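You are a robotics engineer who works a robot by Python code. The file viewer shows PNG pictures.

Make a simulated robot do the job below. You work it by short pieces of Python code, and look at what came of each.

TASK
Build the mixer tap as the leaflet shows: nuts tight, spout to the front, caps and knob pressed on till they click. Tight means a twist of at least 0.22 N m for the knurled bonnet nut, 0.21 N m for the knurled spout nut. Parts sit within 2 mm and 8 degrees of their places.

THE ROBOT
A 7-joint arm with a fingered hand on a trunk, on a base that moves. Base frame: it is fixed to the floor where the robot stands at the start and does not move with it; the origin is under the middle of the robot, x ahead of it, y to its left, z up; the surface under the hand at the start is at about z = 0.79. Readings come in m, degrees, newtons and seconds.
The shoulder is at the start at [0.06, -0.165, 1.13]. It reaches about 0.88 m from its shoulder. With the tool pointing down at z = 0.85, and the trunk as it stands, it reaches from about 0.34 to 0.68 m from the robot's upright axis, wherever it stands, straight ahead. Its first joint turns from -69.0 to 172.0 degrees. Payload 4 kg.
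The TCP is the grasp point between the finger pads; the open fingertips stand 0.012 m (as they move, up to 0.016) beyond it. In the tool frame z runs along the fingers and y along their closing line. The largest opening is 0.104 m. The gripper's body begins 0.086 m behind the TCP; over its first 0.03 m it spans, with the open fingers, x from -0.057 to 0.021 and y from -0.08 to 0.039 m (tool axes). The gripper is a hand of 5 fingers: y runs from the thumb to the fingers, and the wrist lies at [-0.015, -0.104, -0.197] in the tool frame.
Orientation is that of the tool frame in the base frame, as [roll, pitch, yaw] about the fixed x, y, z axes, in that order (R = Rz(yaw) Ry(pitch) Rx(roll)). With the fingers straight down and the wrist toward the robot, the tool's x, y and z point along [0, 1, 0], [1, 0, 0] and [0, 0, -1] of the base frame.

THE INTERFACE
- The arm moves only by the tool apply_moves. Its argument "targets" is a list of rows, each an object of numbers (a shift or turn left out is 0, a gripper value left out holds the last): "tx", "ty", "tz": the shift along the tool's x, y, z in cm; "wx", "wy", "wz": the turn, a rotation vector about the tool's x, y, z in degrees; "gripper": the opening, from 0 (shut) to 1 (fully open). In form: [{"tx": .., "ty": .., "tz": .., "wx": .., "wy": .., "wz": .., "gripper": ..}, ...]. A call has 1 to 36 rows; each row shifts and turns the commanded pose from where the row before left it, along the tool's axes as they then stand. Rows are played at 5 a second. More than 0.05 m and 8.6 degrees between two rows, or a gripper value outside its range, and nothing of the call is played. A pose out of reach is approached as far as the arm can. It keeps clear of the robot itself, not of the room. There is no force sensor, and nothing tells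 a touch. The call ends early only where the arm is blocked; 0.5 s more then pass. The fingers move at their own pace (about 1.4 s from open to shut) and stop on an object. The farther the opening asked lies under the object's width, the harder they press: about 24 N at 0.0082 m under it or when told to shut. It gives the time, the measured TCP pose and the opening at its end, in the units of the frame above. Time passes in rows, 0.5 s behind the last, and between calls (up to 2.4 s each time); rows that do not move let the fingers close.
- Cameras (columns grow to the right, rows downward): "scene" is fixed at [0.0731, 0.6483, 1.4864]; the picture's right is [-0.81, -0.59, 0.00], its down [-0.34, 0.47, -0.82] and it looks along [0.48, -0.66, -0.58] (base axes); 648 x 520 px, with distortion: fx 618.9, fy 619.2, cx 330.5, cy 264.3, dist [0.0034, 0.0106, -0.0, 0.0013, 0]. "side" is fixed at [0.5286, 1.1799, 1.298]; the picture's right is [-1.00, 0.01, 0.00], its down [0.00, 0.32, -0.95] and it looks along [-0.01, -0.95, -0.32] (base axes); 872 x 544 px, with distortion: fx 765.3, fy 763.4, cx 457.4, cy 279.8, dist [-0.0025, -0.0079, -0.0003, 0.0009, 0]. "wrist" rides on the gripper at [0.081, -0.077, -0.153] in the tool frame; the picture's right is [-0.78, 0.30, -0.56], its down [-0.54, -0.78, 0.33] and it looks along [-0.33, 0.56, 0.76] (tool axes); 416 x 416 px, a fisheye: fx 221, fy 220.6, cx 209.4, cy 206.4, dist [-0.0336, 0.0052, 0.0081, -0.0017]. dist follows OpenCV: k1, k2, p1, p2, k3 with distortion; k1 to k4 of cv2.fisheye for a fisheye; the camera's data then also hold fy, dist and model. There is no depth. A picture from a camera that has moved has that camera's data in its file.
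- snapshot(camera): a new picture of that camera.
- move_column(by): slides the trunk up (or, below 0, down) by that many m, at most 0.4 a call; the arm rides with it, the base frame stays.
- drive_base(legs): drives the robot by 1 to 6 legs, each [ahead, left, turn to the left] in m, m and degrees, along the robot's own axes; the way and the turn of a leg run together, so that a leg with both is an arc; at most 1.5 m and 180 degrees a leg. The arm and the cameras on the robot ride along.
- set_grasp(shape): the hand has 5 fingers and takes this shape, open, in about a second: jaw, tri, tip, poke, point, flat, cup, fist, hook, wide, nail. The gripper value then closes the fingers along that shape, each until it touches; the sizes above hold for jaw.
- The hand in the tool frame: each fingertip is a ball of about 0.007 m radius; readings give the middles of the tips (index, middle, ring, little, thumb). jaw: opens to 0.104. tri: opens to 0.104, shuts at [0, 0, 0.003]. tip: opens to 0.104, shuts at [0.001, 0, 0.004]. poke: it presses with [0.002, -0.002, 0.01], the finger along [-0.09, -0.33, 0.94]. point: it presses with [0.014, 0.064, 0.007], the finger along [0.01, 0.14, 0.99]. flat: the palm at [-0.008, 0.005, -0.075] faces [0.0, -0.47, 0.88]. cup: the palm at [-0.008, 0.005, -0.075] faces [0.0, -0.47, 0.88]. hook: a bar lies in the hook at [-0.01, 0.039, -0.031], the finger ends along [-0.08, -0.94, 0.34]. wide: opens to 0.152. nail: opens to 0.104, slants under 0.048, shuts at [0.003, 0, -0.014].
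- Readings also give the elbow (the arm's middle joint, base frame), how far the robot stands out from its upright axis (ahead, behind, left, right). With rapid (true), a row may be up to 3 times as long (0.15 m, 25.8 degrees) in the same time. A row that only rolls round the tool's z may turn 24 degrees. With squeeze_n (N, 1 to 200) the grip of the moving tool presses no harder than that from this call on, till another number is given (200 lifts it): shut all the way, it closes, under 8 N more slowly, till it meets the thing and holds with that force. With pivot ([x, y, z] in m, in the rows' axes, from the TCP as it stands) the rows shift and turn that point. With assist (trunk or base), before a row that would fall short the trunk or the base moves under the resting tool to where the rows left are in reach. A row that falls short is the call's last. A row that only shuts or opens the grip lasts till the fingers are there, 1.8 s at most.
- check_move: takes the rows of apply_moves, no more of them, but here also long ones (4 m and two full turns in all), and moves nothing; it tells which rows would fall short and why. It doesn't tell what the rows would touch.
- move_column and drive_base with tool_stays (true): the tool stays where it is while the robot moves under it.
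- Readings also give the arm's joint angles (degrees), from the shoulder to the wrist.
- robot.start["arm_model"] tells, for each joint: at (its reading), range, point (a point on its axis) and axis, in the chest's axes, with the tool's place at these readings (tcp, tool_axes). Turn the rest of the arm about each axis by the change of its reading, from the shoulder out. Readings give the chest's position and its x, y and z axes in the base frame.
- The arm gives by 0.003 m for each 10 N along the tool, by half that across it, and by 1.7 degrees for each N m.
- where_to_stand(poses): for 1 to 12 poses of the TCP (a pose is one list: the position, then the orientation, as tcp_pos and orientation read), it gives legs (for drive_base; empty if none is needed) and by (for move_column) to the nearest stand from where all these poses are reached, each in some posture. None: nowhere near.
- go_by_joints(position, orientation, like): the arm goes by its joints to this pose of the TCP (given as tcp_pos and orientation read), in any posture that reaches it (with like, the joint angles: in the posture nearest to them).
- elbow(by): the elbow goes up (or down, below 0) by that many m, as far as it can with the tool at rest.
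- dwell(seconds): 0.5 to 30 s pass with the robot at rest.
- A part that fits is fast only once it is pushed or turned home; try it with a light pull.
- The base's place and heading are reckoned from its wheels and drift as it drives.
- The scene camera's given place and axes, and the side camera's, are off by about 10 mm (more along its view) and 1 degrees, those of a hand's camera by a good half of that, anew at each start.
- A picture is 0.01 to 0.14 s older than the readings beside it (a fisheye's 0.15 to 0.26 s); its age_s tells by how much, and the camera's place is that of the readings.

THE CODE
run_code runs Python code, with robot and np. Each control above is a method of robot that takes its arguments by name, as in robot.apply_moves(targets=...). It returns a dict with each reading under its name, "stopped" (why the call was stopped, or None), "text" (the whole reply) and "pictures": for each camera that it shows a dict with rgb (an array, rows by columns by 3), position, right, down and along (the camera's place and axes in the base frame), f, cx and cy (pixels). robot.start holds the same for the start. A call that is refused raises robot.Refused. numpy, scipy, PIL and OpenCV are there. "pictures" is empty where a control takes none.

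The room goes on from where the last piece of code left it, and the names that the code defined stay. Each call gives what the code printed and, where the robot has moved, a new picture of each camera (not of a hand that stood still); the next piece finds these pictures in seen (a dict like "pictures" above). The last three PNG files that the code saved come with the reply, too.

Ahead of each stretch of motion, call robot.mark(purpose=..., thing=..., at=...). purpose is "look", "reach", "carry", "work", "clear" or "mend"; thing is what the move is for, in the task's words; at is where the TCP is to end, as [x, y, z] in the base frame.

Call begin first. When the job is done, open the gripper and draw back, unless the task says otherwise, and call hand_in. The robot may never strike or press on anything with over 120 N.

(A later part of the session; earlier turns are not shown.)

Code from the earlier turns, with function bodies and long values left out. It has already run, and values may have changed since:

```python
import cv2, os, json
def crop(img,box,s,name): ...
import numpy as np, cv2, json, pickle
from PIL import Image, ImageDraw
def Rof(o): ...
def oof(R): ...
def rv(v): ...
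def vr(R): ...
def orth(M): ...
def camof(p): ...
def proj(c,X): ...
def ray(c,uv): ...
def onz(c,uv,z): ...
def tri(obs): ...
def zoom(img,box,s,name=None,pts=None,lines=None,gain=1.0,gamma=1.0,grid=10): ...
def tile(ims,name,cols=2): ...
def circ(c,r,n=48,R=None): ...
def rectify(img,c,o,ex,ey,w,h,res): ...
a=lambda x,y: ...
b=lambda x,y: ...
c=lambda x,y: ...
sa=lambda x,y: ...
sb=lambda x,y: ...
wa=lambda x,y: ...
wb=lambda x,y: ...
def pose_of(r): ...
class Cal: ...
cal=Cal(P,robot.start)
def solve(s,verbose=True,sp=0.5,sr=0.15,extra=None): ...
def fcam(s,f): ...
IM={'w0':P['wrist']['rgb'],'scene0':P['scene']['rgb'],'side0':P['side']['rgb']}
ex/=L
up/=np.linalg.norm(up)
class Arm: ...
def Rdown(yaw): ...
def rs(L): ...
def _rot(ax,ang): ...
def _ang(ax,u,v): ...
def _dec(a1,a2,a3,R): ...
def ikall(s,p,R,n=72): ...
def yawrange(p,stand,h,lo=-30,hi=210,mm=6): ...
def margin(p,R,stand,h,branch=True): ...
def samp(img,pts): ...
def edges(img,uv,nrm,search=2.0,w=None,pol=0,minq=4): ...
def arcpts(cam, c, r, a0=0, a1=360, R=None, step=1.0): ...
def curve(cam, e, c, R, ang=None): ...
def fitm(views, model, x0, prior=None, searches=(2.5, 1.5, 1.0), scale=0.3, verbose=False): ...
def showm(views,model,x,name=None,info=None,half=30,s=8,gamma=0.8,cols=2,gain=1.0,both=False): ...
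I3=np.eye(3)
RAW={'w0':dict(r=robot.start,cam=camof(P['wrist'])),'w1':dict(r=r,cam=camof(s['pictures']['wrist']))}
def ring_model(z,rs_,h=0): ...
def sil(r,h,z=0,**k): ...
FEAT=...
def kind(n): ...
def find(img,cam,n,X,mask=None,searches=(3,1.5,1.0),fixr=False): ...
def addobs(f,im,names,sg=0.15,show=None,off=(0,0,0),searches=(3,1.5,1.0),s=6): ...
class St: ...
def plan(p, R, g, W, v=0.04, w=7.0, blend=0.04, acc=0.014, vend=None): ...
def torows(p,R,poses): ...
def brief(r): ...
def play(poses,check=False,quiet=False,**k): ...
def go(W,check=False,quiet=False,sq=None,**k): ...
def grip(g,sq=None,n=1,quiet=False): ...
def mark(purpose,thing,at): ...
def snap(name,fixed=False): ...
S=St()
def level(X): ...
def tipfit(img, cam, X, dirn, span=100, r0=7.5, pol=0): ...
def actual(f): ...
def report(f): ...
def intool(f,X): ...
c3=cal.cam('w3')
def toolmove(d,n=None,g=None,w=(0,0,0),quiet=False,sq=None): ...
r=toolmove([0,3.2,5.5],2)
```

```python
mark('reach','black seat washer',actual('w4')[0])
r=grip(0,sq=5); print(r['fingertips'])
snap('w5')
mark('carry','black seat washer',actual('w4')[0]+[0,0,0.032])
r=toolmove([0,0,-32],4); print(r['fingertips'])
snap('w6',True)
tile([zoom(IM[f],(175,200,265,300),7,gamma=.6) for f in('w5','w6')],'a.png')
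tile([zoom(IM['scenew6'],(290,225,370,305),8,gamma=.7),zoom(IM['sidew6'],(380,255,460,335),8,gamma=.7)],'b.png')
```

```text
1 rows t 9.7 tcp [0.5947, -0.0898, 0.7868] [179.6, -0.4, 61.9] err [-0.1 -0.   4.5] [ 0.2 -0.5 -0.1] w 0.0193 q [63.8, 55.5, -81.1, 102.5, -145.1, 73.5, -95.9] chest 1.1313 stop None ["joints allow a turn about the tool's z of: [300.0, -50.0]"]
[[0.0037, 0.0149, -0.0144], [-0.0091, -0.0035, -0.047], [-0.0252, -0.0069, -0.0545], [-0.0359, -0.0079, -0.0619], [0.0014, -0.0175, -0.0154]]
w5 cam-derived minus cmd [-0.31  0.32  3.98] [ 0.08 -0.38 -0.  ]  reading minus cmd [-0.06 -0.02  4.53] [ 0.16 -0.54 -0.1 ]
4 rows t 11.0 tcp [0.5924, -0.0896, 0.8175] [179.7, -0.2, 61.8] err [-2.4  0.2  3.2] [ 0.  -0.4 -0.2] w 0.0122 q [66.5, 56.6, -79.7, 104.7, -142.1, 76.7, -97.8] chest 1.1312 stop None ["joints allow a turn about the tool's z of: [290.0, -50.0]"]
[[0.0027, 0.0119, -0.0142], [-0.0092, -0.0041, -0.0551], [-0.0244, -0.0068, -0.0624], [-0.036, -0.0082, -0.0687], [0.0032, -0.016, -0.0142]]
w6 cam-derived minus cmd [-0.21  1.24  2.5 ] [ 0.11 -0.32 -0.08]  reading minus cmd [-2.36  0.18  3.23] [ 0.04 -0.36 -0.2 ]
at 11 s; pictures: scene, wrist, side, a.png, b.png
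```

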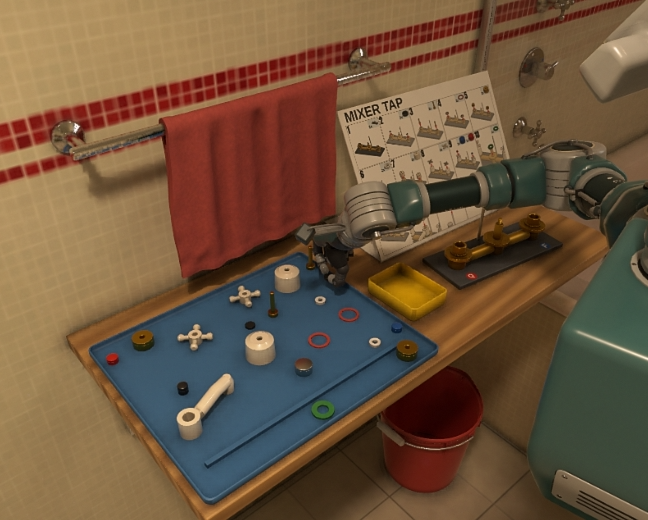

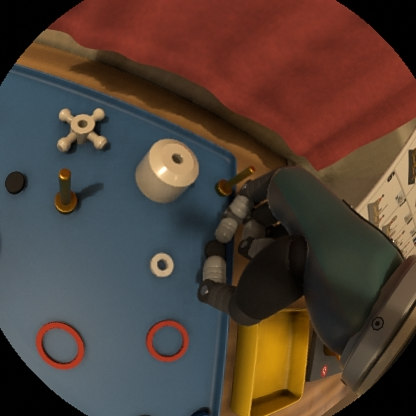

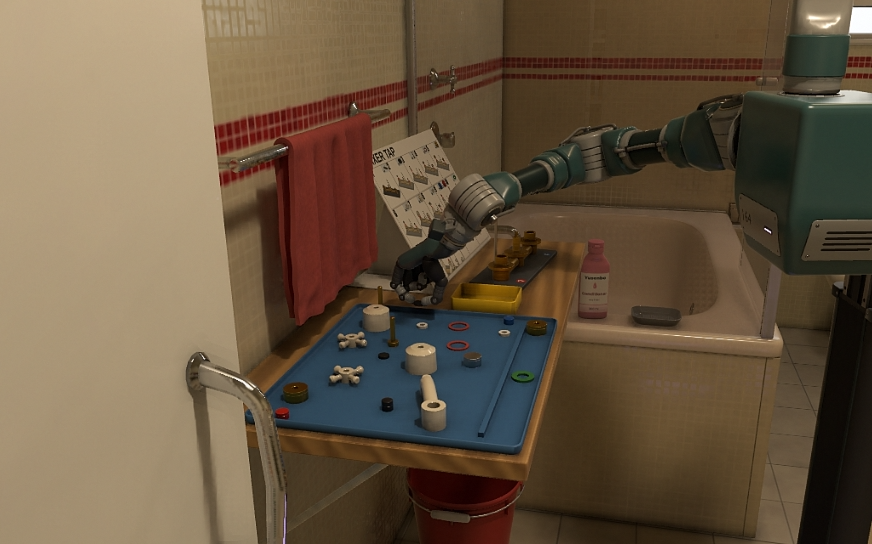

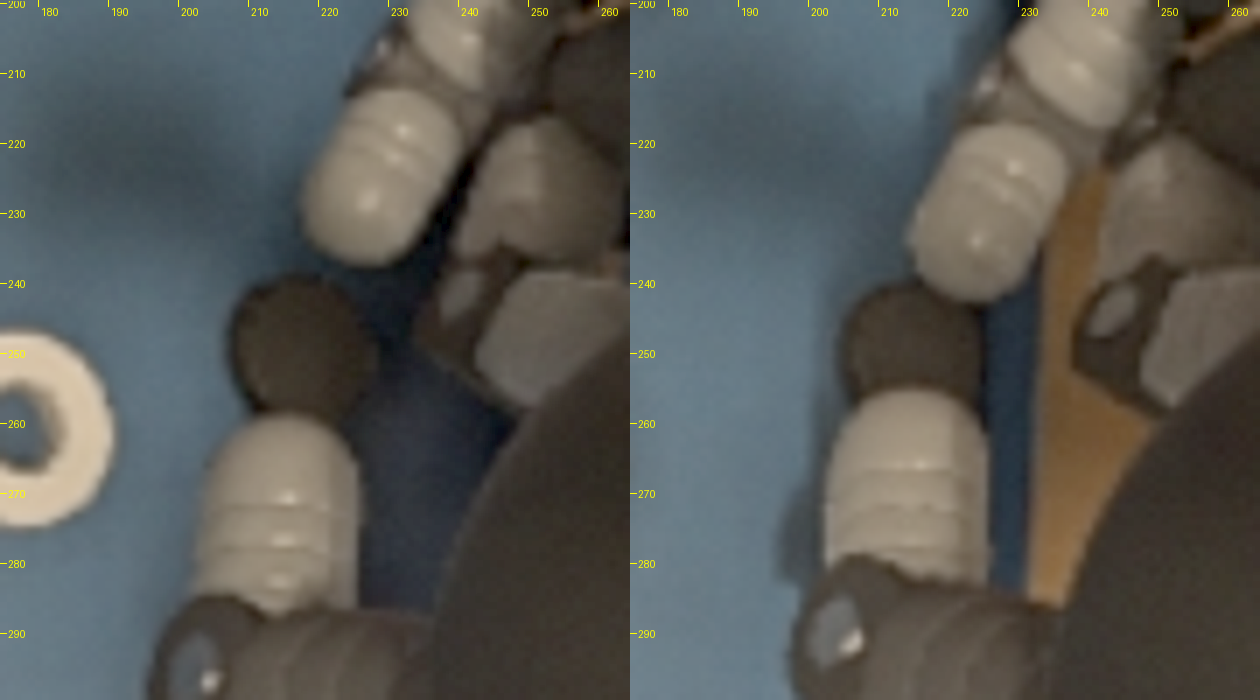

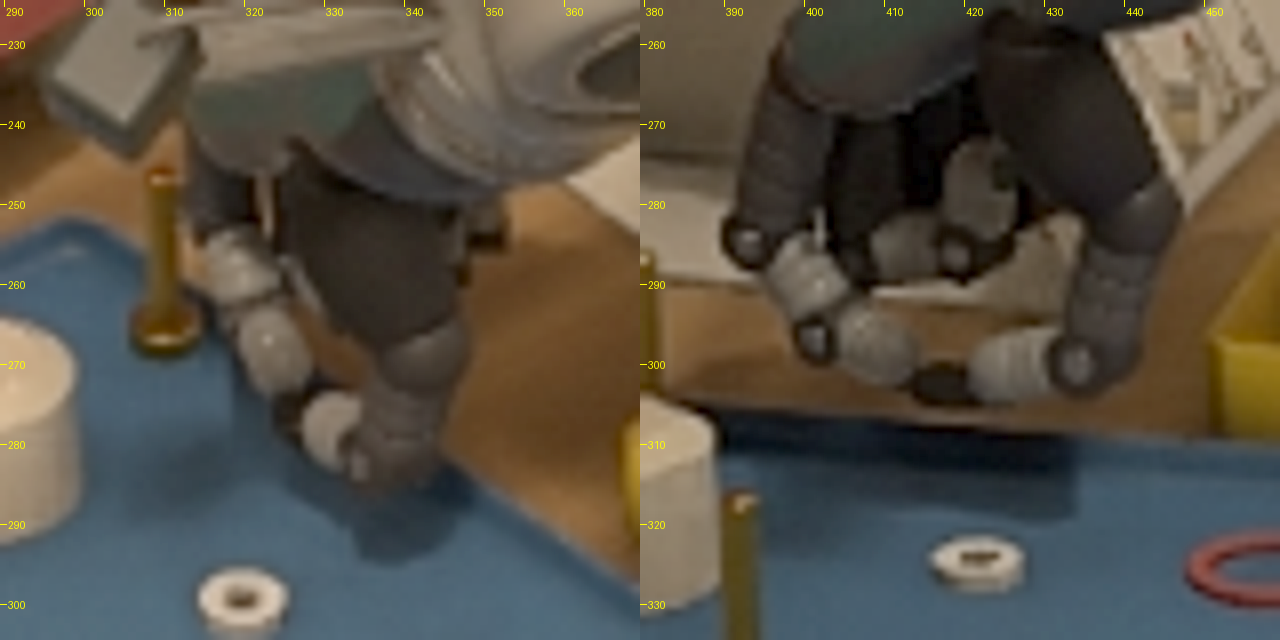

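```python
del cal.frames['w5']
cal.fs['w6']=[1,1,1,.15,.15,.15]
NN=['discA','ringA','ringB','washB','shroudB','crossB']
addobs('w6','w6',NN,searches=(4,2,1)); cal.solve(0,extra=level); report('w6')
S.r=robot.dwell(seconds=0.5); print(brief(S.r),S.r['fingertips'])
snap('w6b'); c6=cal.cam('w6'); del cal.frames['w6b']
for im in('w6','w6b'):
    print(im,[(n,(proj(c6,find(IM[im],c6,n,cal.pts[n])[0])).round(2).tolist()) for n in NN])
tile([zoom(IM[f],(190,225,245,280),12,gamma=.6) for f in('w6','w6b')],'a.png')
```

```text
w6 {'discA': ([0.2, 1.2], [9.07], np.float64(0.16)), 'ringA': ([-2.5, 0.2], [18.19, 14.01], np.float64(0.24)), 'ringB': ([-2.5, -1.6], [18.27, 13.92], np.float64(0.15)), 'washB': ([-1.2, -1.6], [9.76, 4.54], np.float64(0.23)), 'shroudB': ([1.5, -2.4], [4.83], np.float64(0.15)), 'crossB': ([1.8, -0.1], [4.57], np.float64(0.08))}
w6 act [ 0.5947 -0.0888  0.8141] | act-cam [ 0.1 -0.3 -2.7] [-0.02  0.06 -0.  ] | act-read [ 2.3  0.8 -3.4] [0.05 0.1  0.12] | act-cmd [-0.1  1.  -0.2] [ 0.09 -0.26 -0.08]
t 11.5 tcp [0.5927, -0.0895, 0.8174] [179.8, -0.2, 61.8] err [-2.1  0.3  3.1] [ 0.1 -0.3 -0.2] w 0.0122 q [66.5, 56.6, -79.7, 104.6, -142.0, 76.7, -97.8] chest 1.1314 stop None [[0.0027, 0.0119, -0.0142], [-0.0092, -0.0028, -0.0567], [-0.0253, -0.0056, -0.0637], [-0.0371, -0.0065, -0.0692], [0.0032, -0.016, -0.0142]]
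w6b cam-derived minus cmd [-0.02  1.24  2.38] [ 0.11 -0.28 -0.09]  reading minus cmd [-2.06  0.28  3.13] [ 0.08 -0.27 -0.2 ]
w6 [('discA', [14.15, 181.07]), ('ringA', [59.33, 346.23]), ('ringB', [168.02, 341.31]), ('washB', [161.97, 264.49]), ('shroudB', [176.92, 158.14]), ('crossB', [82.2, 123.36])]
w6b [('discA', [14.11, 182.58]), ('ringA', [59.03, 345.81]), ('ringB', [166.53, 341.14]), ('washB', [160.66, 265.09]), ('shroudB', [175.15, 159.9]), ('crossB', [81.37, 125.0])]
at 11 s; pictures: scene, wrist, side, a.png
```

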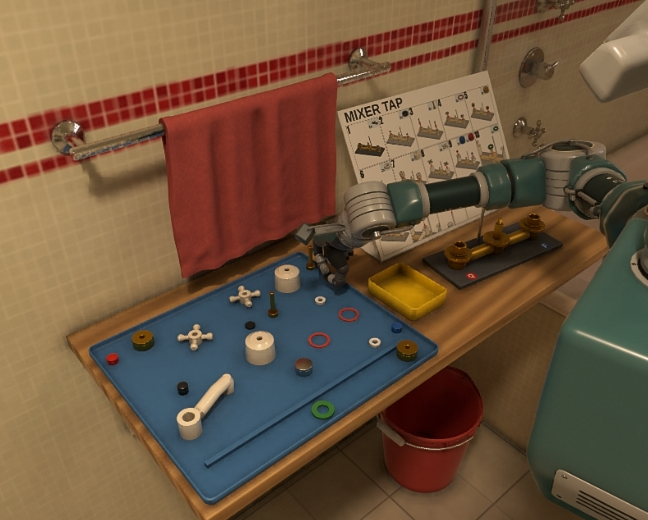

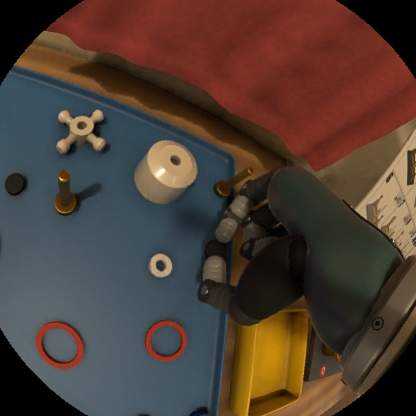

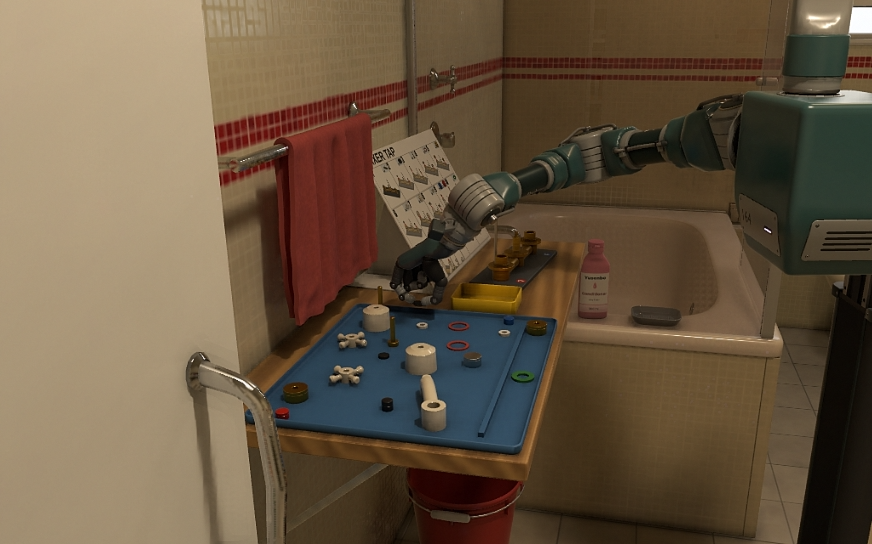

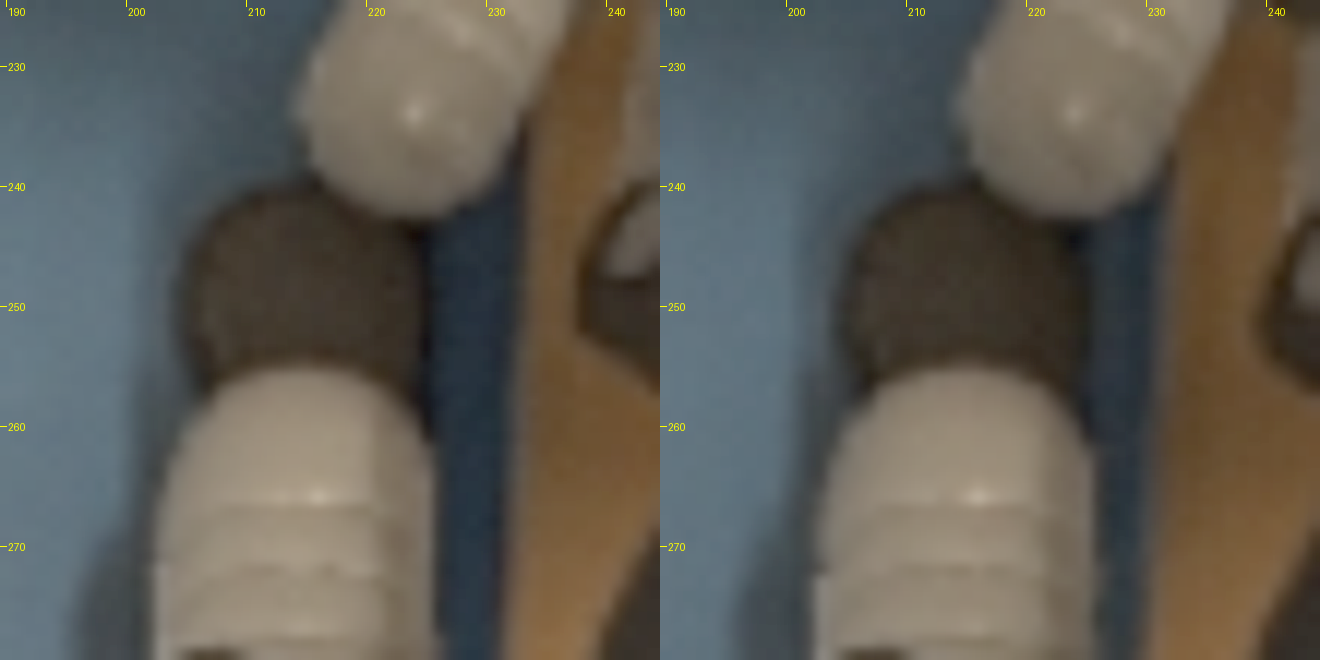

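```python
src=open('lib8.py').read().replace("def snap(name,fixed=False):\n","def snap(name,fixed=False,wait=True):\n    if wait: S.r=robot.dwell(seconds=0.5)\n").replace("cal.frames[name]=((p+pr)/2,R)","cal.frames[name]=((p+pr)/2,R); cal.fs[name]=[.7,.7,.7,.12,.12,.12]").replace("'chest axes')]","'chest axes',\"joints allow a turn about the tool's z of\")]")
src=src.replace("class St: pass\n","").replace("stop {r['stopped']}\"","stop {r['stopped']} turn {r.get('joints allow a turn about the tool'+chr(39)+'s z of')}\"")
open('lib8.py','w').write(src); exec(src)
w=RAW['w6b']; c_=w['cam']; R=c_['R']@cal.wR.T; cal.frames['w6b']=((c_['pos']-R@cal.wp+pose_of(w['r'])[0])/2,R); cal.fs['w6b']=[.7,.7,.7,.12,.12,.12]; cal.fs['w2']=[.7,.7,.7,.12,.12,.12]
for f in('w3','w4','w6'): cal.fs[f]=[2,2,4,.3,.3,.3]
addobs('w6b','w6b',NN,searches=(4,2,1)); cal.solve(1,extra=level)
for f in('w1','w2','w3','w4','w6','w6b'): report(f)
print(intool('w4',cal.pts['discB'])*1e3)
print({n:cal.pts[n] for n in('discB','discA','seatL','seatR','post','rod')})
pa,Ra=actual('w6b'); OFF=pa-S.p
tgt=cal.pts['seatL']+[0,0,0.03]
Wp=[(S.p+[0,0,0.04],None),(tgt+[0.02,0.04,0.02]-OFF,Rdown(48)),(tgt-OFF,Rdown(45))]
go(Wp,check=True);
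```

```text
w6b {'discA': ([-0.8, 0.6], [8.87], np.float64(0.2)), 'ringA': ([-1.4, 0.3], [17.81, 13.74], np.float64(0.21)), 'ringB': ([-1.4, -0.1], [17.9, 13.66], np.float64(0.13)), 'washB': ([-1.1, -0.1], [9.61, 4.45], np.float64(0.19)), 'shroudB': ([-0.7, -0.2], [4.6], np.float64(0.14)), 'crossB': ([-0.3, 0.3], [4.48], np.float64(0.09))}
cost 39.456635096516614 n 219
scene [-6.23  1.8   0.58 -0.5   0.12 -0.26] +- [2.32 2.26 1.82 0.08 0.08 0.17]
side [ 9.2  -4.12 -9.74 -0.28 -0.21  0.15] +- [3.59 2.76 1.83 0.07 0.07 0.17]
wrist [0.25 7.81 7.35 0.08 0.09 0.39] +- [0.62 0.66 0.6  0.11 0.11 0.18]
  w0 [ 0.95  1.9  -0.38 -0.01 -0.07  0.04]
  w1 [-0.24 -0.33  0.63 -0.03 -0.03  0.04]
  w2 [ 0.11  0.33 -0.92  0.   -0.04 -0.03]
  w3 [-0.87 -0.06  2.89  0.09  0.1  -0.01]
  w4 [-1.72  1.13  1.55  0.14 -0.01 -0.14]
  w6 [ 0.57  0.46 -2.33  0.06  0.1  -0.01]
  w6b [ 0.56  0.02  0.06 -0.02  0.04 -0.02]
scene rms 0.19 []
side rms 0.17 []
w0 rms 0.21 []
w1 rms 0.07 []
w2 rms 0.05 []
w3 rms 0.04 []
w4 rms 0.05 []
w6 rms 0.07 []
w6b rms 0.04 []
w1 act [0.5359 0.1249 1.0916] | act-cam [ 0.2 -0.6 -0.2] [-0.03  0.01 -0.04] | act-read [-0.2 -0.3  0.6] [-0.03 -0.03  0.04] 
w2 act [ 0.5972 -0.0862  0.8542] | act-cam [-0.2  0.4 -1.2] [ 0.   -0.04 -0.03] | act-read [ 0.5  0.3 -0.6] [ 0.16  0.22 -0.05] | act-cmd [ 1.3 -0.2  2.3] [0.05 0.05 0.15]
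w3 act [ 0.5904 -0.0871  0.7926] | act-cam [-1.3 -0.3  3. ] [ 0.09  0.1  -0.01] | act-read [-0.5  0.2  2.8] [0.12 0.2  0.16] | act-cmd [-1.5  1.2  4.8] [ 0.12 -0.03 -0.04]
w4 act [ 0.5921 -0.088   0.7884] | act-cam [-1.7  2.   2.3] [ 0.14 -0.01 -0.14] | act-read [-1.7  0.2  0.8] [0.07 0.17 0.06] | act-cmd [-2.7  1.8  6.1] [ 0.11 -0.18 -0.14]
w6 act [ 0.594  -0.0886  0.8148] | act-cam [-0.5 -0.1 -2. ] [ 0.06  0.1  -0.01] | act-read [ 1.6  1.  -2.7] [0.13 0.14 0.11] | act-cmd [-0.7  1.2  0.5] [ 0.17 -0.22 -0.09]
w6b act [ 0.5943 -0.089   0.8171] | act-cam [-0.5 -0.5  0.4] [-0.02  0.04 -0.02] | act-read [ 1.6  0.5 -0.3] [0.01 0.02 0.09] | act-cmd [-0.5  0.8  2.8] [ 0.09 -0.25 -0.11]
[ 2.3578  1.5113 -9.7577]
{'discB': array([ 0.5945, -0.0866,  0.7981]), 'discA': array([0.6429, 0.0741, 0.7981]), 'seatL': array([ 0.4357, -0.2867,  0.8515]), 'seatR': array([ 0.3607, -0.4714,  0.8515]), 'post': array([ 0.3968, -0.3772,  0.876 ]), 'rod': array([ 0.4394, -0.3969,  0.902 ])}
check: every row is in reach
fingertips at the last pose, as now bent (base frame): [[0.446, -0.294, 0.895], [0.426, -0.292, 0.938], [0.413, -0.301, 0.945], [0.404, -0.309, 0.95], [0.426, -0.274, 0.895]]
at 11 s; pictures: scene, wrist, side
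```

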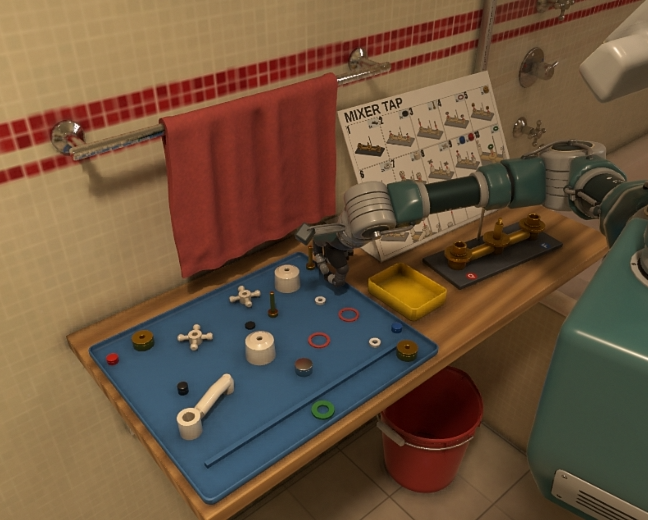

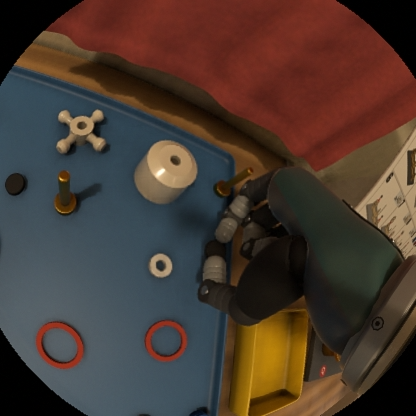

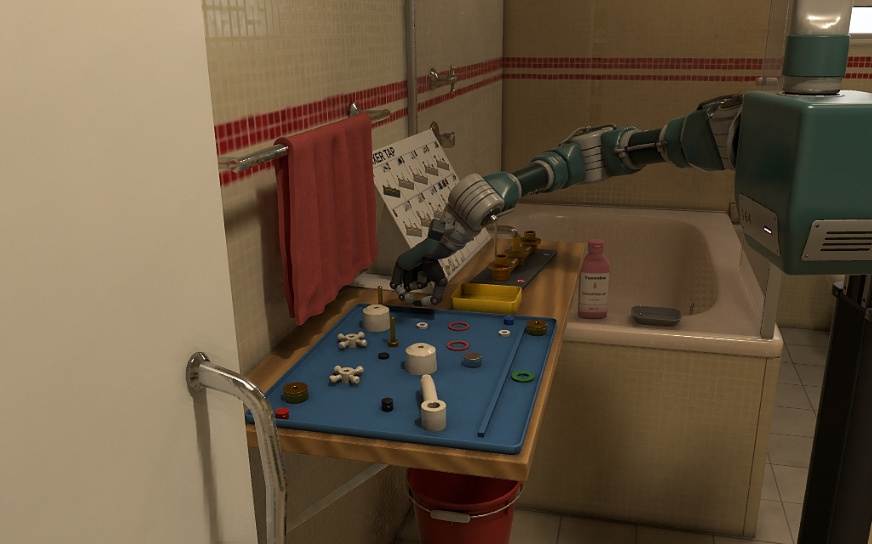

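```python
mark('carry','black seat washer',tgt)
r=go(Wp)
snap('w7',True)
zoom(IM['w7'],(130,130,416,416),4,'a.png',gamma=.7)
zoom(IM['w7'],(150,200,260,310),10,'b.png',gamma=.7)
tile([zoom(IM['scenew7'],(415,195,515,285),7,gamma=.7),zoom(IM['sidew7'],(455,200,555,290),7,gamma=.7)],'c.png')
```

```text
11 rows t 14.1 tcp [0.435, -0.2875, 0.8802] [-179.9, 0.0, 44.8] err [-1.2 -0.1  1.5] [ 0.1  0.1 -0.2] w 0.0121 q [64.0, 96.4, -75.8, 121.6, -131.3, 69.7, -98.3] chest 1.1312 stop None turn [300.0, -40.0] []
w7 cam-derived minus cmd [-0.06 -0.41  1.54] [ 0.09  0.05 -0.09]  reading minus cmd [-1.31  0.45  1.7 ] [ 0.07  0.07 -0.1 ]
at 15 s; pictures: scene, wrist, side, a.png, b.png, c.png
```

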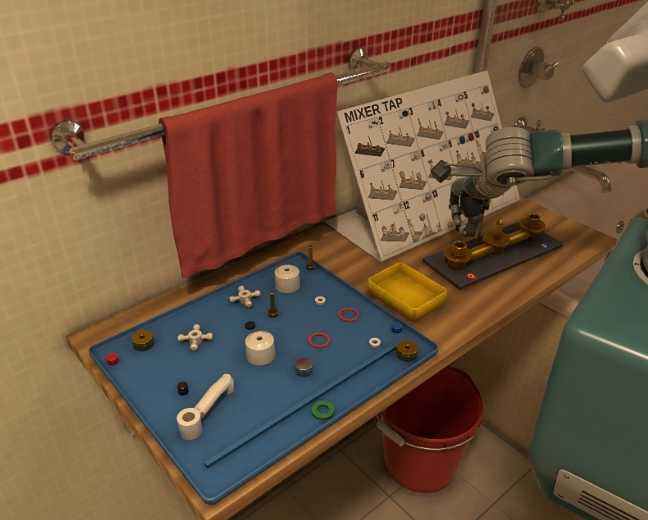

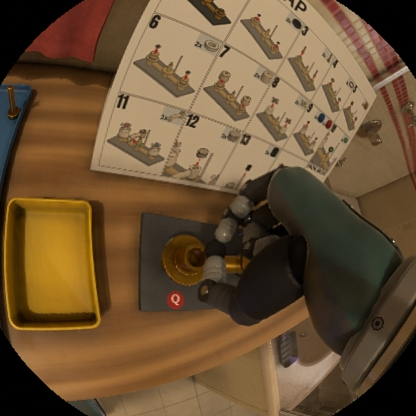

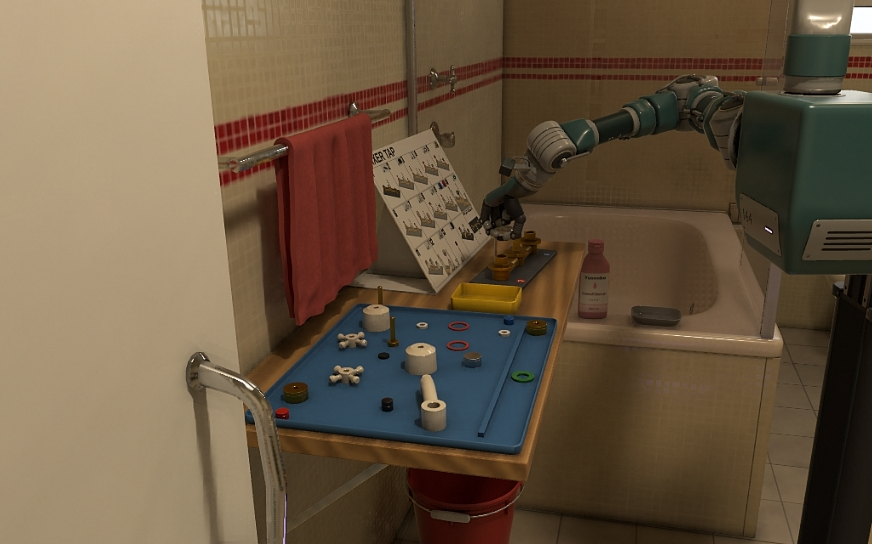

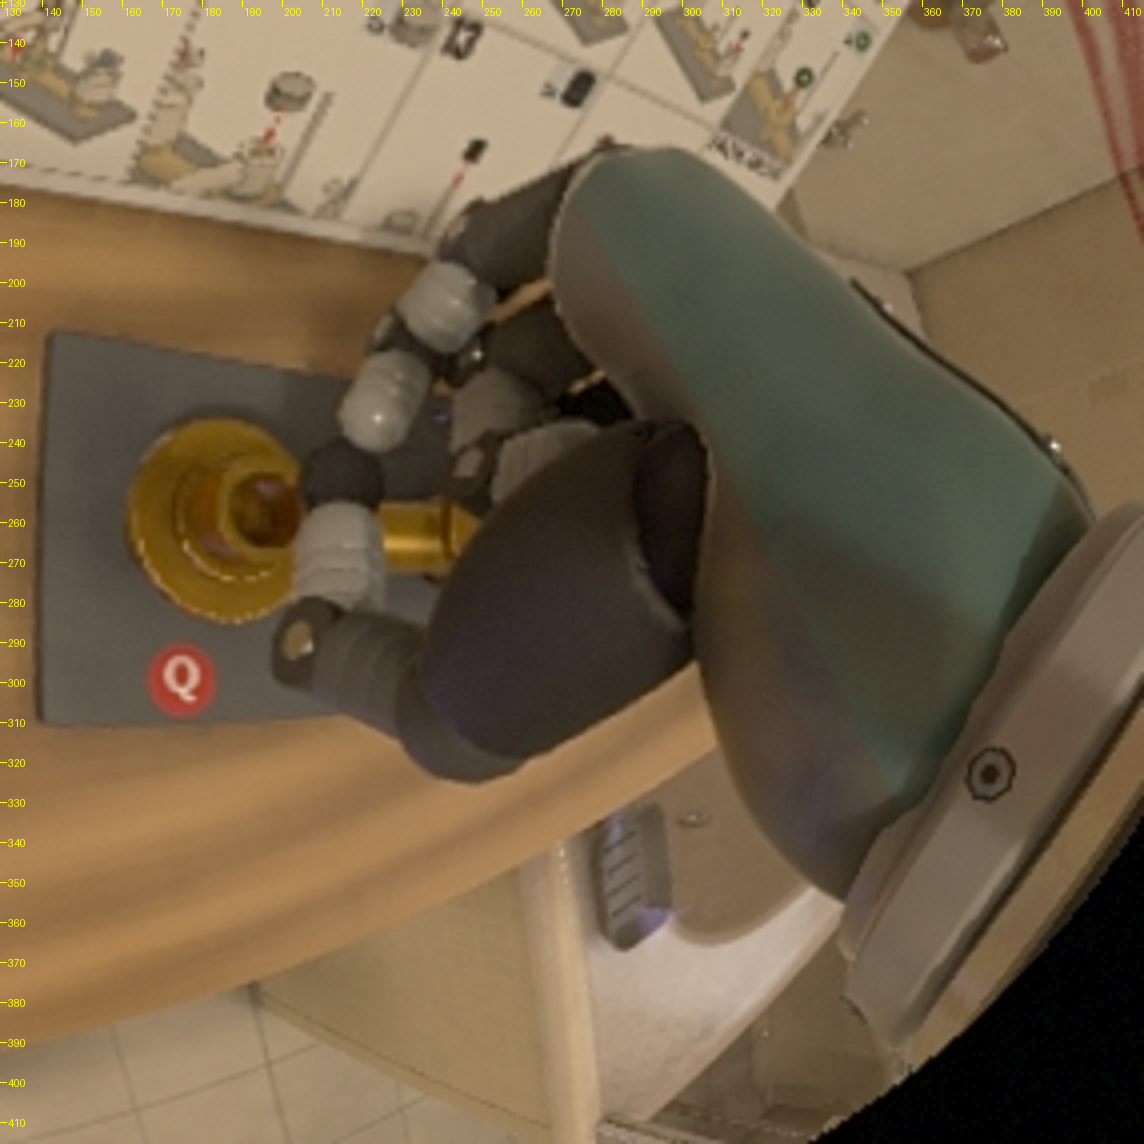

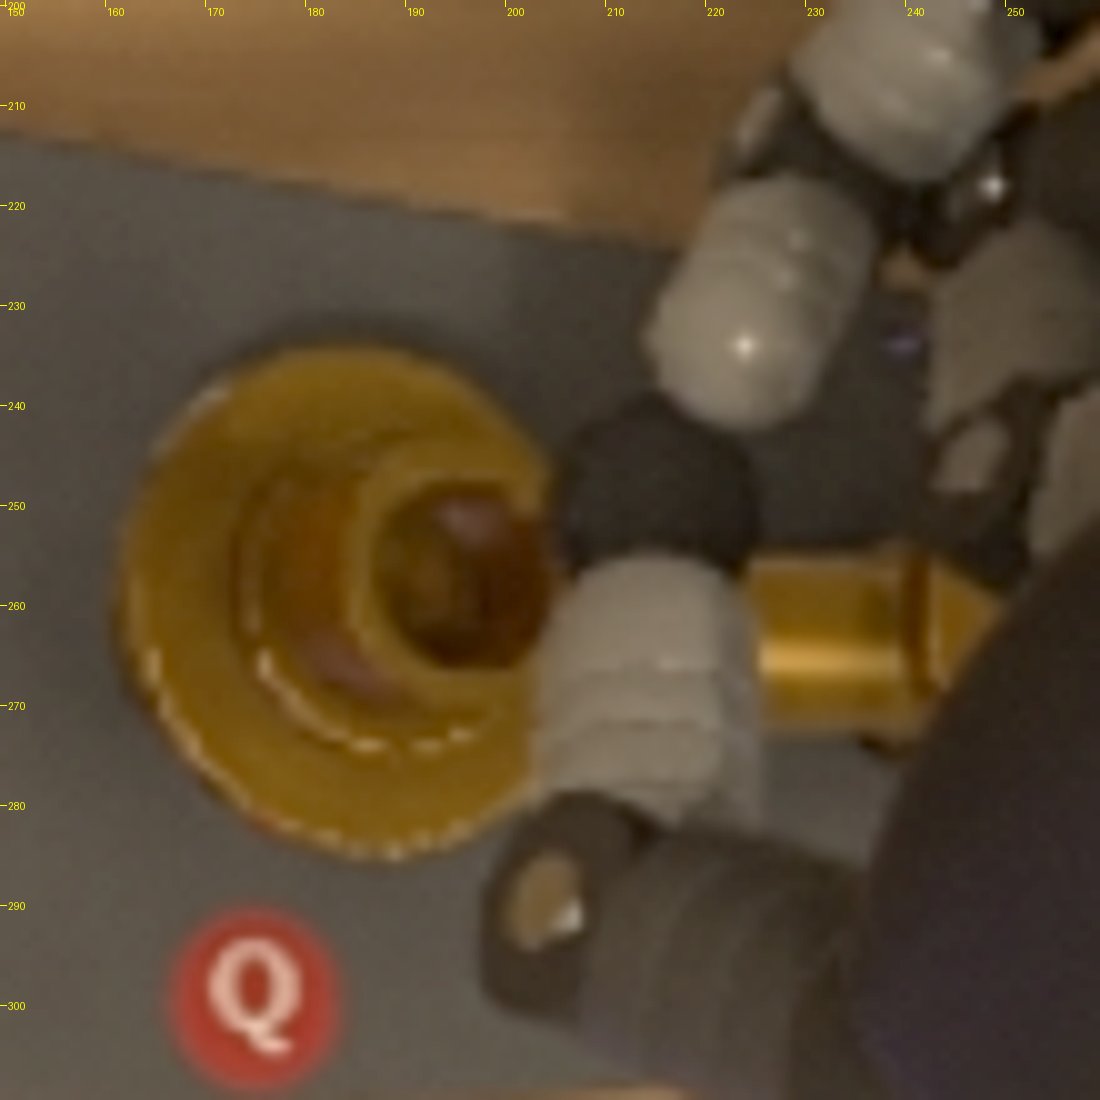

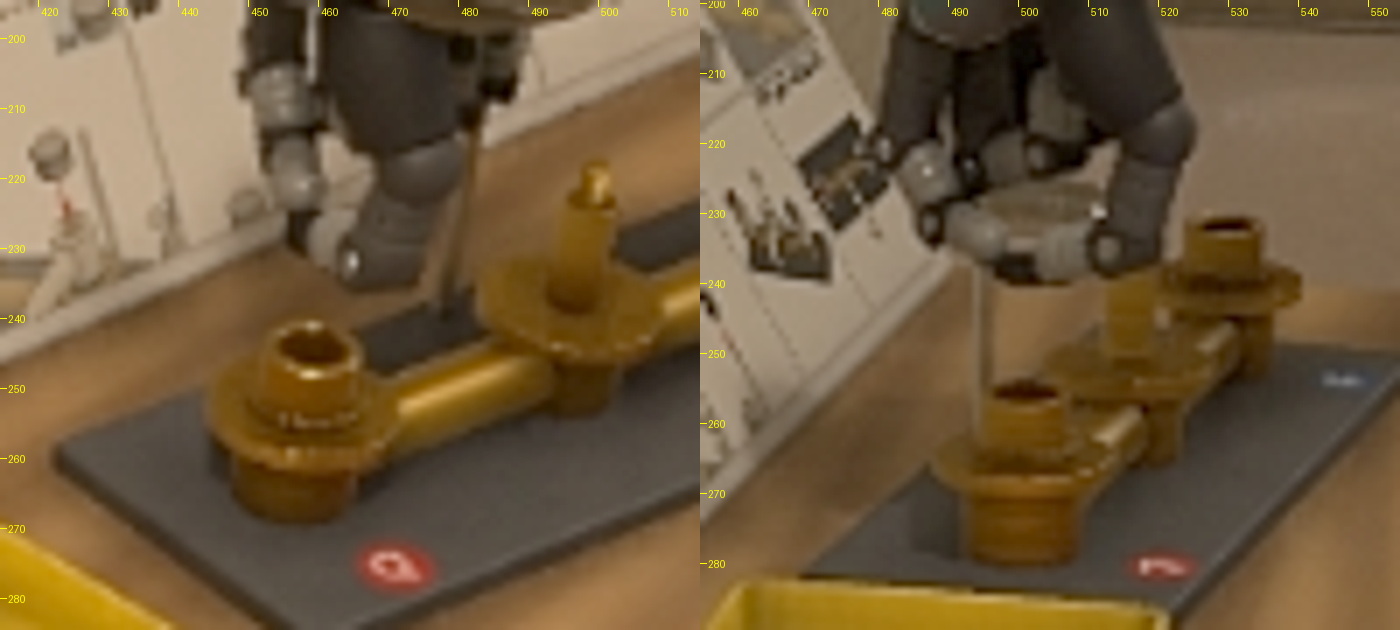

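```python
FEAT['seat']=([9.7],lambda p:[dict(r=p[0],z=0,w=(1,1,0),pol=1)])
FEAT['C']=([10],lambda p:[dict(r=p[0],z=0,w=(1,-.5,-.5),pol=-1)])
FEAT['F']=([10],lambda p:[dict(r=p[0],z=0,w=(-.5,0,1),pol=-1)])
cal.fs['w7']=[.7,.7,.7,.12,.12,.12]
c7=cal.cam('w7')
addobs('w7','w7',['C'],searches=(4,2,1))
addobs('scene','scene0',['C','F']); addobs('side','side0',['C','F'],sg=.2); addobs('w0','w0',['C'],sg=.2); addobs('w1','w1',['C'],sg=.25)
Xb,x,inf,m=find(IM['w7'],c7,'seatL',cal.pts['seatL'],mask=lambda uv:uv[:,0]<202,searches=(4,2,1)); print(Xb,x,inf['rms'])
ims=showm([(IM['w7'],c7)],m,x,half=24,s=10)
cal.obs.append(('w7','seatL',tuple(proj(c7,Xb)),.25))
for f,im in(('scene','scene0'),('side','side0')):
    for n in('seatL','seatR'):
        Xb,x,inf,m=find(IM[im],cal.cam(f),n,cal.pts[n],searches=(1.5,1)); print(f,n,(Xb-cal.pts[n])*1e3,x,inf['rms']); ims+=showm([(IM[im],cal.cam(f))],m,x,half=24,s=10)
tile(ims,'a.png',3)
cal.solve(1,extra=level); report('w7'); print({n:cal.pts[n] for n in('C','F','seatL','seatR')})
c7=cal.cam('w7')
BL=cal.pts['lfBL']
im=rectify(IM['w7'],c7,BL+up*0.30-ex*0.01,ex,-up,0.44,0.31,0.0003)
Image.fromarray(np.clip(im*1.2,0,255).astype(np.uint8)).save('b.png')
```

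```text
w7 {'C': ([-0.2, -1.7], [9.98], np.float64(0.08))}
scene {'C': ([-0.4, 0.8], [10.13], np.float64(0.19)), 'F': ([-2.1, 0.8], [8.49], np.float64(0.18))}
side {'C': ([-0.1, 1.1], [10.62], np.float64(0.2)), 'F': ([-3.3, 0.0], [10.06], np.float64(0.34))}
w0 {'C': ([-0.1, -0.5], [10.07], np.float64(0.14))}
w1 {'C': ([-0.2, -1.0], [10.06], np.float64(0.08))}
[ 0.435  -0.2884  0.8515] [ 434.9528 -288.4428    9.2087] 0.295281139318245
scene seatL [-2.2016  1.8711  0.    ] [ 433.5241 -284.793     9.1798] 0.1224295429975814
scene seatR [-1.9729  3.0115  0.    ] [ 358.7694 -468.3933    8.78  ] 0.10655891418789959
side seatL [-0.1675  3.6546  0.    ] [ 435.5582 -283.0095    9.2143] 0.1389602180423324
side seatR [-1.4082  2.6943  0.    ] [ 359.3341 -468.7105    8.1507] 0.10831709580575154
cost 44.723144698689815 n 225
scene [-6.53  3.2   1.16 -0.54  0.14 -0.29] +- [2.1  1.82 1.74 0.08 0.08 0.13]
side [ 8.34 -2.95 -9.7  -0.3  -0.22  0.18] +- [2.72 2.54 1.82 0.07 0.07 0.12]
wrist [0.4  7.68 7.17 0.08 0.06 0.39] +- [0.59 0.65 0.59 0.11 0.11 0.14]
  w0 [ 0.84  1.92 -0.13 -0.02 -0.07  0.04]
  w1 [-0.33 -0.31  0.73 -0.   -0.04  0.04]
  w2 [ 0.09  0.12 -0.99 -0.01 -0.04 -0.03]
  w3 [-0.91 -0.3   2.74  0.08  0.09 -0.02]
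  w4 [-1.75  0.89  1.39  0.13 -0.01 -0.14]
  w6 [ 0.54  0.23 -2.46  0.06  0.1  -0.01]
  w6b [ 0.53 -0.21 -0.05 -0.03  0.04 -0.02]
  w7 [ 0.21  0.5  -0.18  0.01  0.01  0.  ]
scene rms 0.2 []
side rms 0.17 []
w0 rms 0.23 []
w1 rms 0.08 []
w2 rms 0.05 []
w3 rms 0.04 []
w4 rms 0.05 []
w6 rms 0.07 []
w6b rms 0.04 []
w7 rms 0.06 []
w7 act [ 0.4357 -0.2869  0.8801] | act-cam [-0.4  0.9 -0.1] [0.01 0.01 0.  ] | act-read [ 0.8  0.1 -0.3] [ 0.03 -0.    0.01] | act-cmd [-0.5  0.5  1.4] [ 0.1   0.07 -0.09]
{'C': array([ 0.3963, -0.2737,  0.8021]), 'F': array([ 0.319 , -0.458 ,  0.8028]), 'seatL': array([ 0.4352, -0.2879,  0.8513]), 'seatR': array([ 0.3604, -0.4728,  0.8512])}
at 15 s; pictures: a.png, b.png
```

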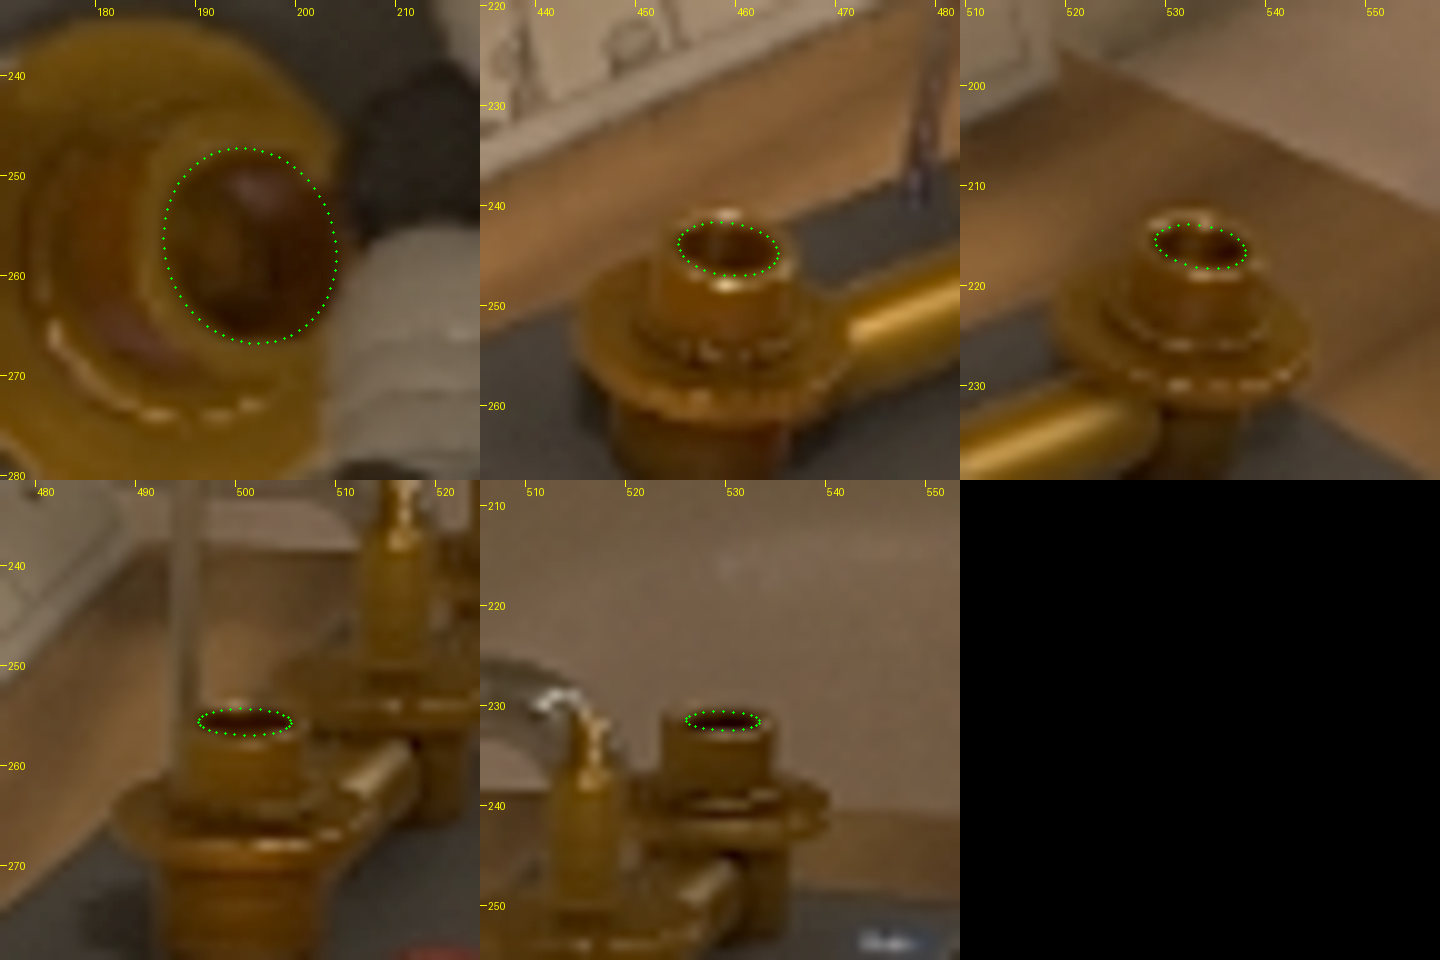

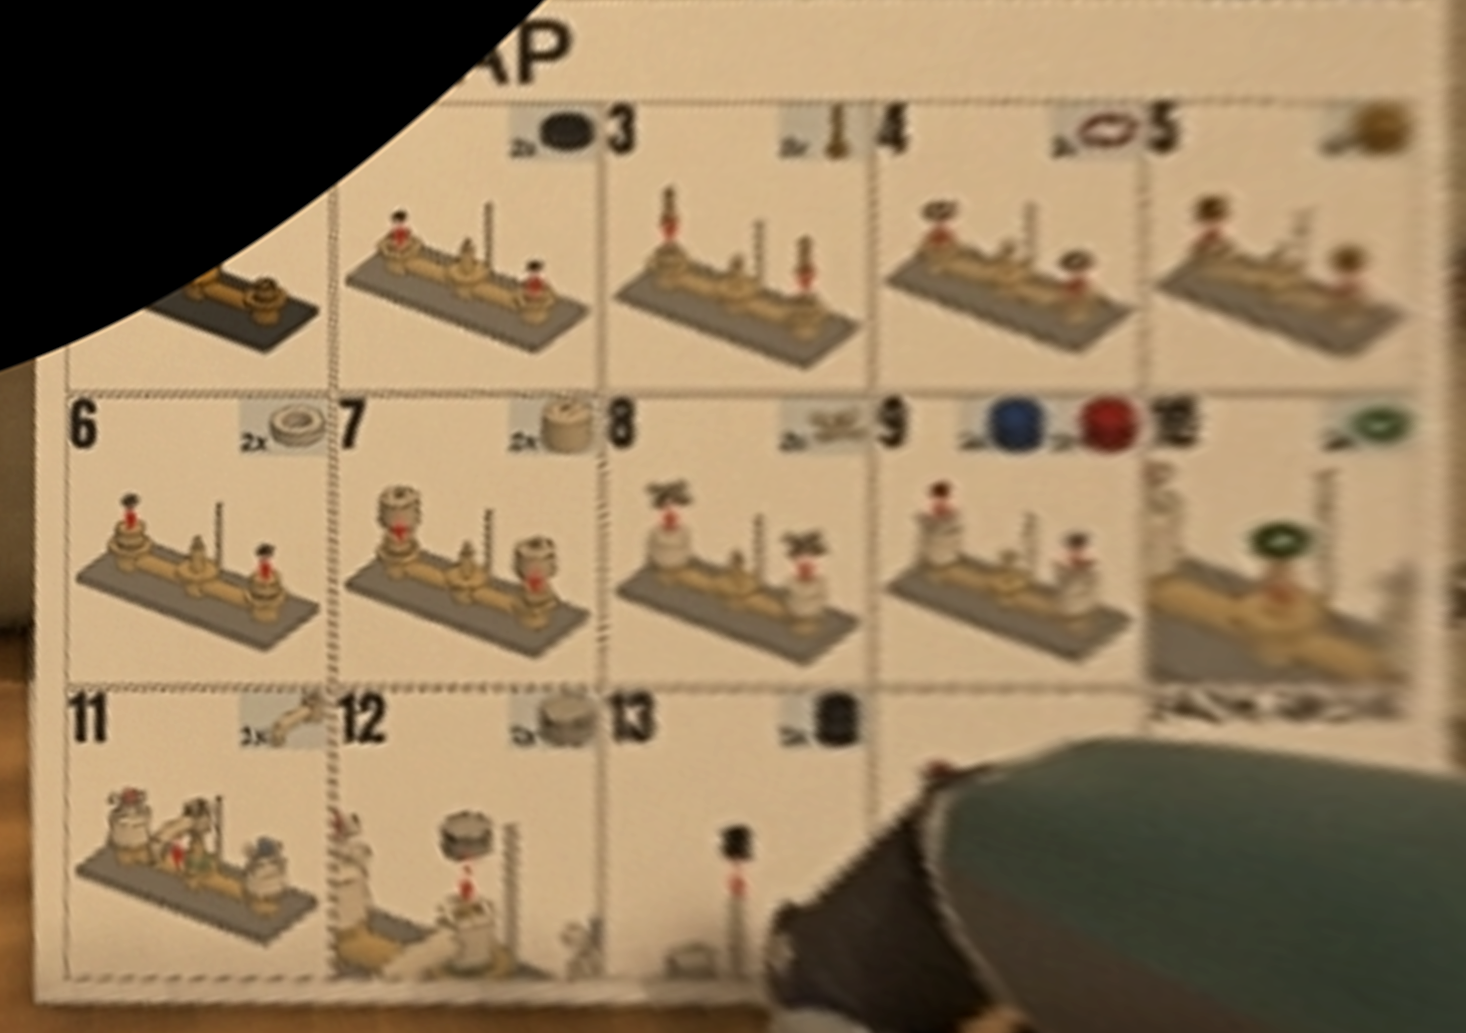

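```python
cs=cal.cam('scene'); cd=cal.cam('side'); c7=cal.cam('w7')
BR_=(1,.6,-.8)
def seat_m(x,i):
    c=np.array(x[:3])*1e-3; rb,ro,rf,zf,tf=np.array(x[3:8])*1e-3
    if i==0: E=[dict(r=rb,z=0,w=(1,1,0),pol=1),dict(r=ro,z=0,a=(-35,35),w=(-.3,1,0),pol=-1,q=2),dict(r=rf,z=-zf,a=(95,265),w=BR_,pol=-1),dict(r=rf,z=-zf-tf,a=(-85,85),w=BR_,pol=-1)]
    elif i==1: E=[dict(r=rb,z=0,w=(1,1,0),pol=1),dict(r=rf,z=-zf,a=(-150,-95),w=BR_,pol=-1),dict(r=rf,z=-zf-tf,a=(-85,-40),w=BR_,pol=-1),dict(r=rf,z=-zf-tf,a=(-30,30),w=(1,1,0),pol=-1)]
    else: E=[dict(r=rb,z=0,w=(1,1,0),pol=1)]
    return c,I3,E
V=[(IM['w7'],c7,lambda uv:uv[:,0]<201),(IM['scene0'],cs),(IM['side0'],cd)]
x,inf=fitm(V,seat_m,list(cal.pts['seatL']*1e3)+[9.3,12.7,26,17,3],prior=[9,9,9,2,2,5,5,1],searches=(2.5,1.5,1)); print(x,inf['sd'],inf['rms'],inf['per'])
showm(V,seat_m,x,'a.png',half=32,s=8,cols=2,gamma=.7); xs=x.copy()
# disc in the tool frame
def toolcam(): return cal.wrist(np.zeros(3),I3)
FL=np.diag([1.,-1,-1])
def disc_t(x,i): return np.array(x[:3])*1e-3,FL,sil(x[3]*1e-3,.004,pol=1,q=3)
def mk(uv): return (np.hypot(uv[:,0]-224,uv[:,1]-233.5)>10.5)&(np.hypot(uv[:,0]-214.5,uv[:,1]-266)>13)
V=[(IM['w6b'],toolcam(),mk)]
xd,inf=fitm(V,disc_t,[2.5,0,-9,8.7],prior=[9,9,.01,.1],searches=(3,1.5,1)); print(xd,inf['sd'],inf['rms'])
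showm([V[0],(IM['w7'],toolcam())],disc_t,xd,'b.png',half=20,s=14,gamma=.6)
pa,Ra=actual('w7'); Xd=pa+Ra@(xd[:3]*1e-3); print(Xd)
dm=lambda x,i:(np.array(x[:3])*1e-3,I3,sil(.0087,.004,pol=1))
showm([(IM['scenew7'],cs),(IM['sidew7'],cd)],dm,Xd*1e3,'c.png',half=14,s=22,gamma=.7,both=True);
```

```text
[ 435.0057 -289.3668  849.1475    9.3323   12.942    26.1097   17.3692    5.0418] [0.0873 0.2732 0.2989 0.1164 0.2997 0.1595 0.54   0.7207] 0.3144875143926767 [(0, 0, 44, 0.09), (0, 1, 16, -0.09), (0, 2, 31, -0.0), (0, 3, 56, -0.28), (1, 0, 30, -0.07), (1, 2, 10, 0.13), (1, 3, 13, 0.15), (2, 0, 29, -0.14)]
[ 1.7039 -1.9626 -9.      9.1279] [0.145  0.2956 0.0133 0.1447] 0.25964047152750314
[ 0.4356 -0.2843  0.8891]
at 15 s; pictures: a.png, b.png, c.png
```

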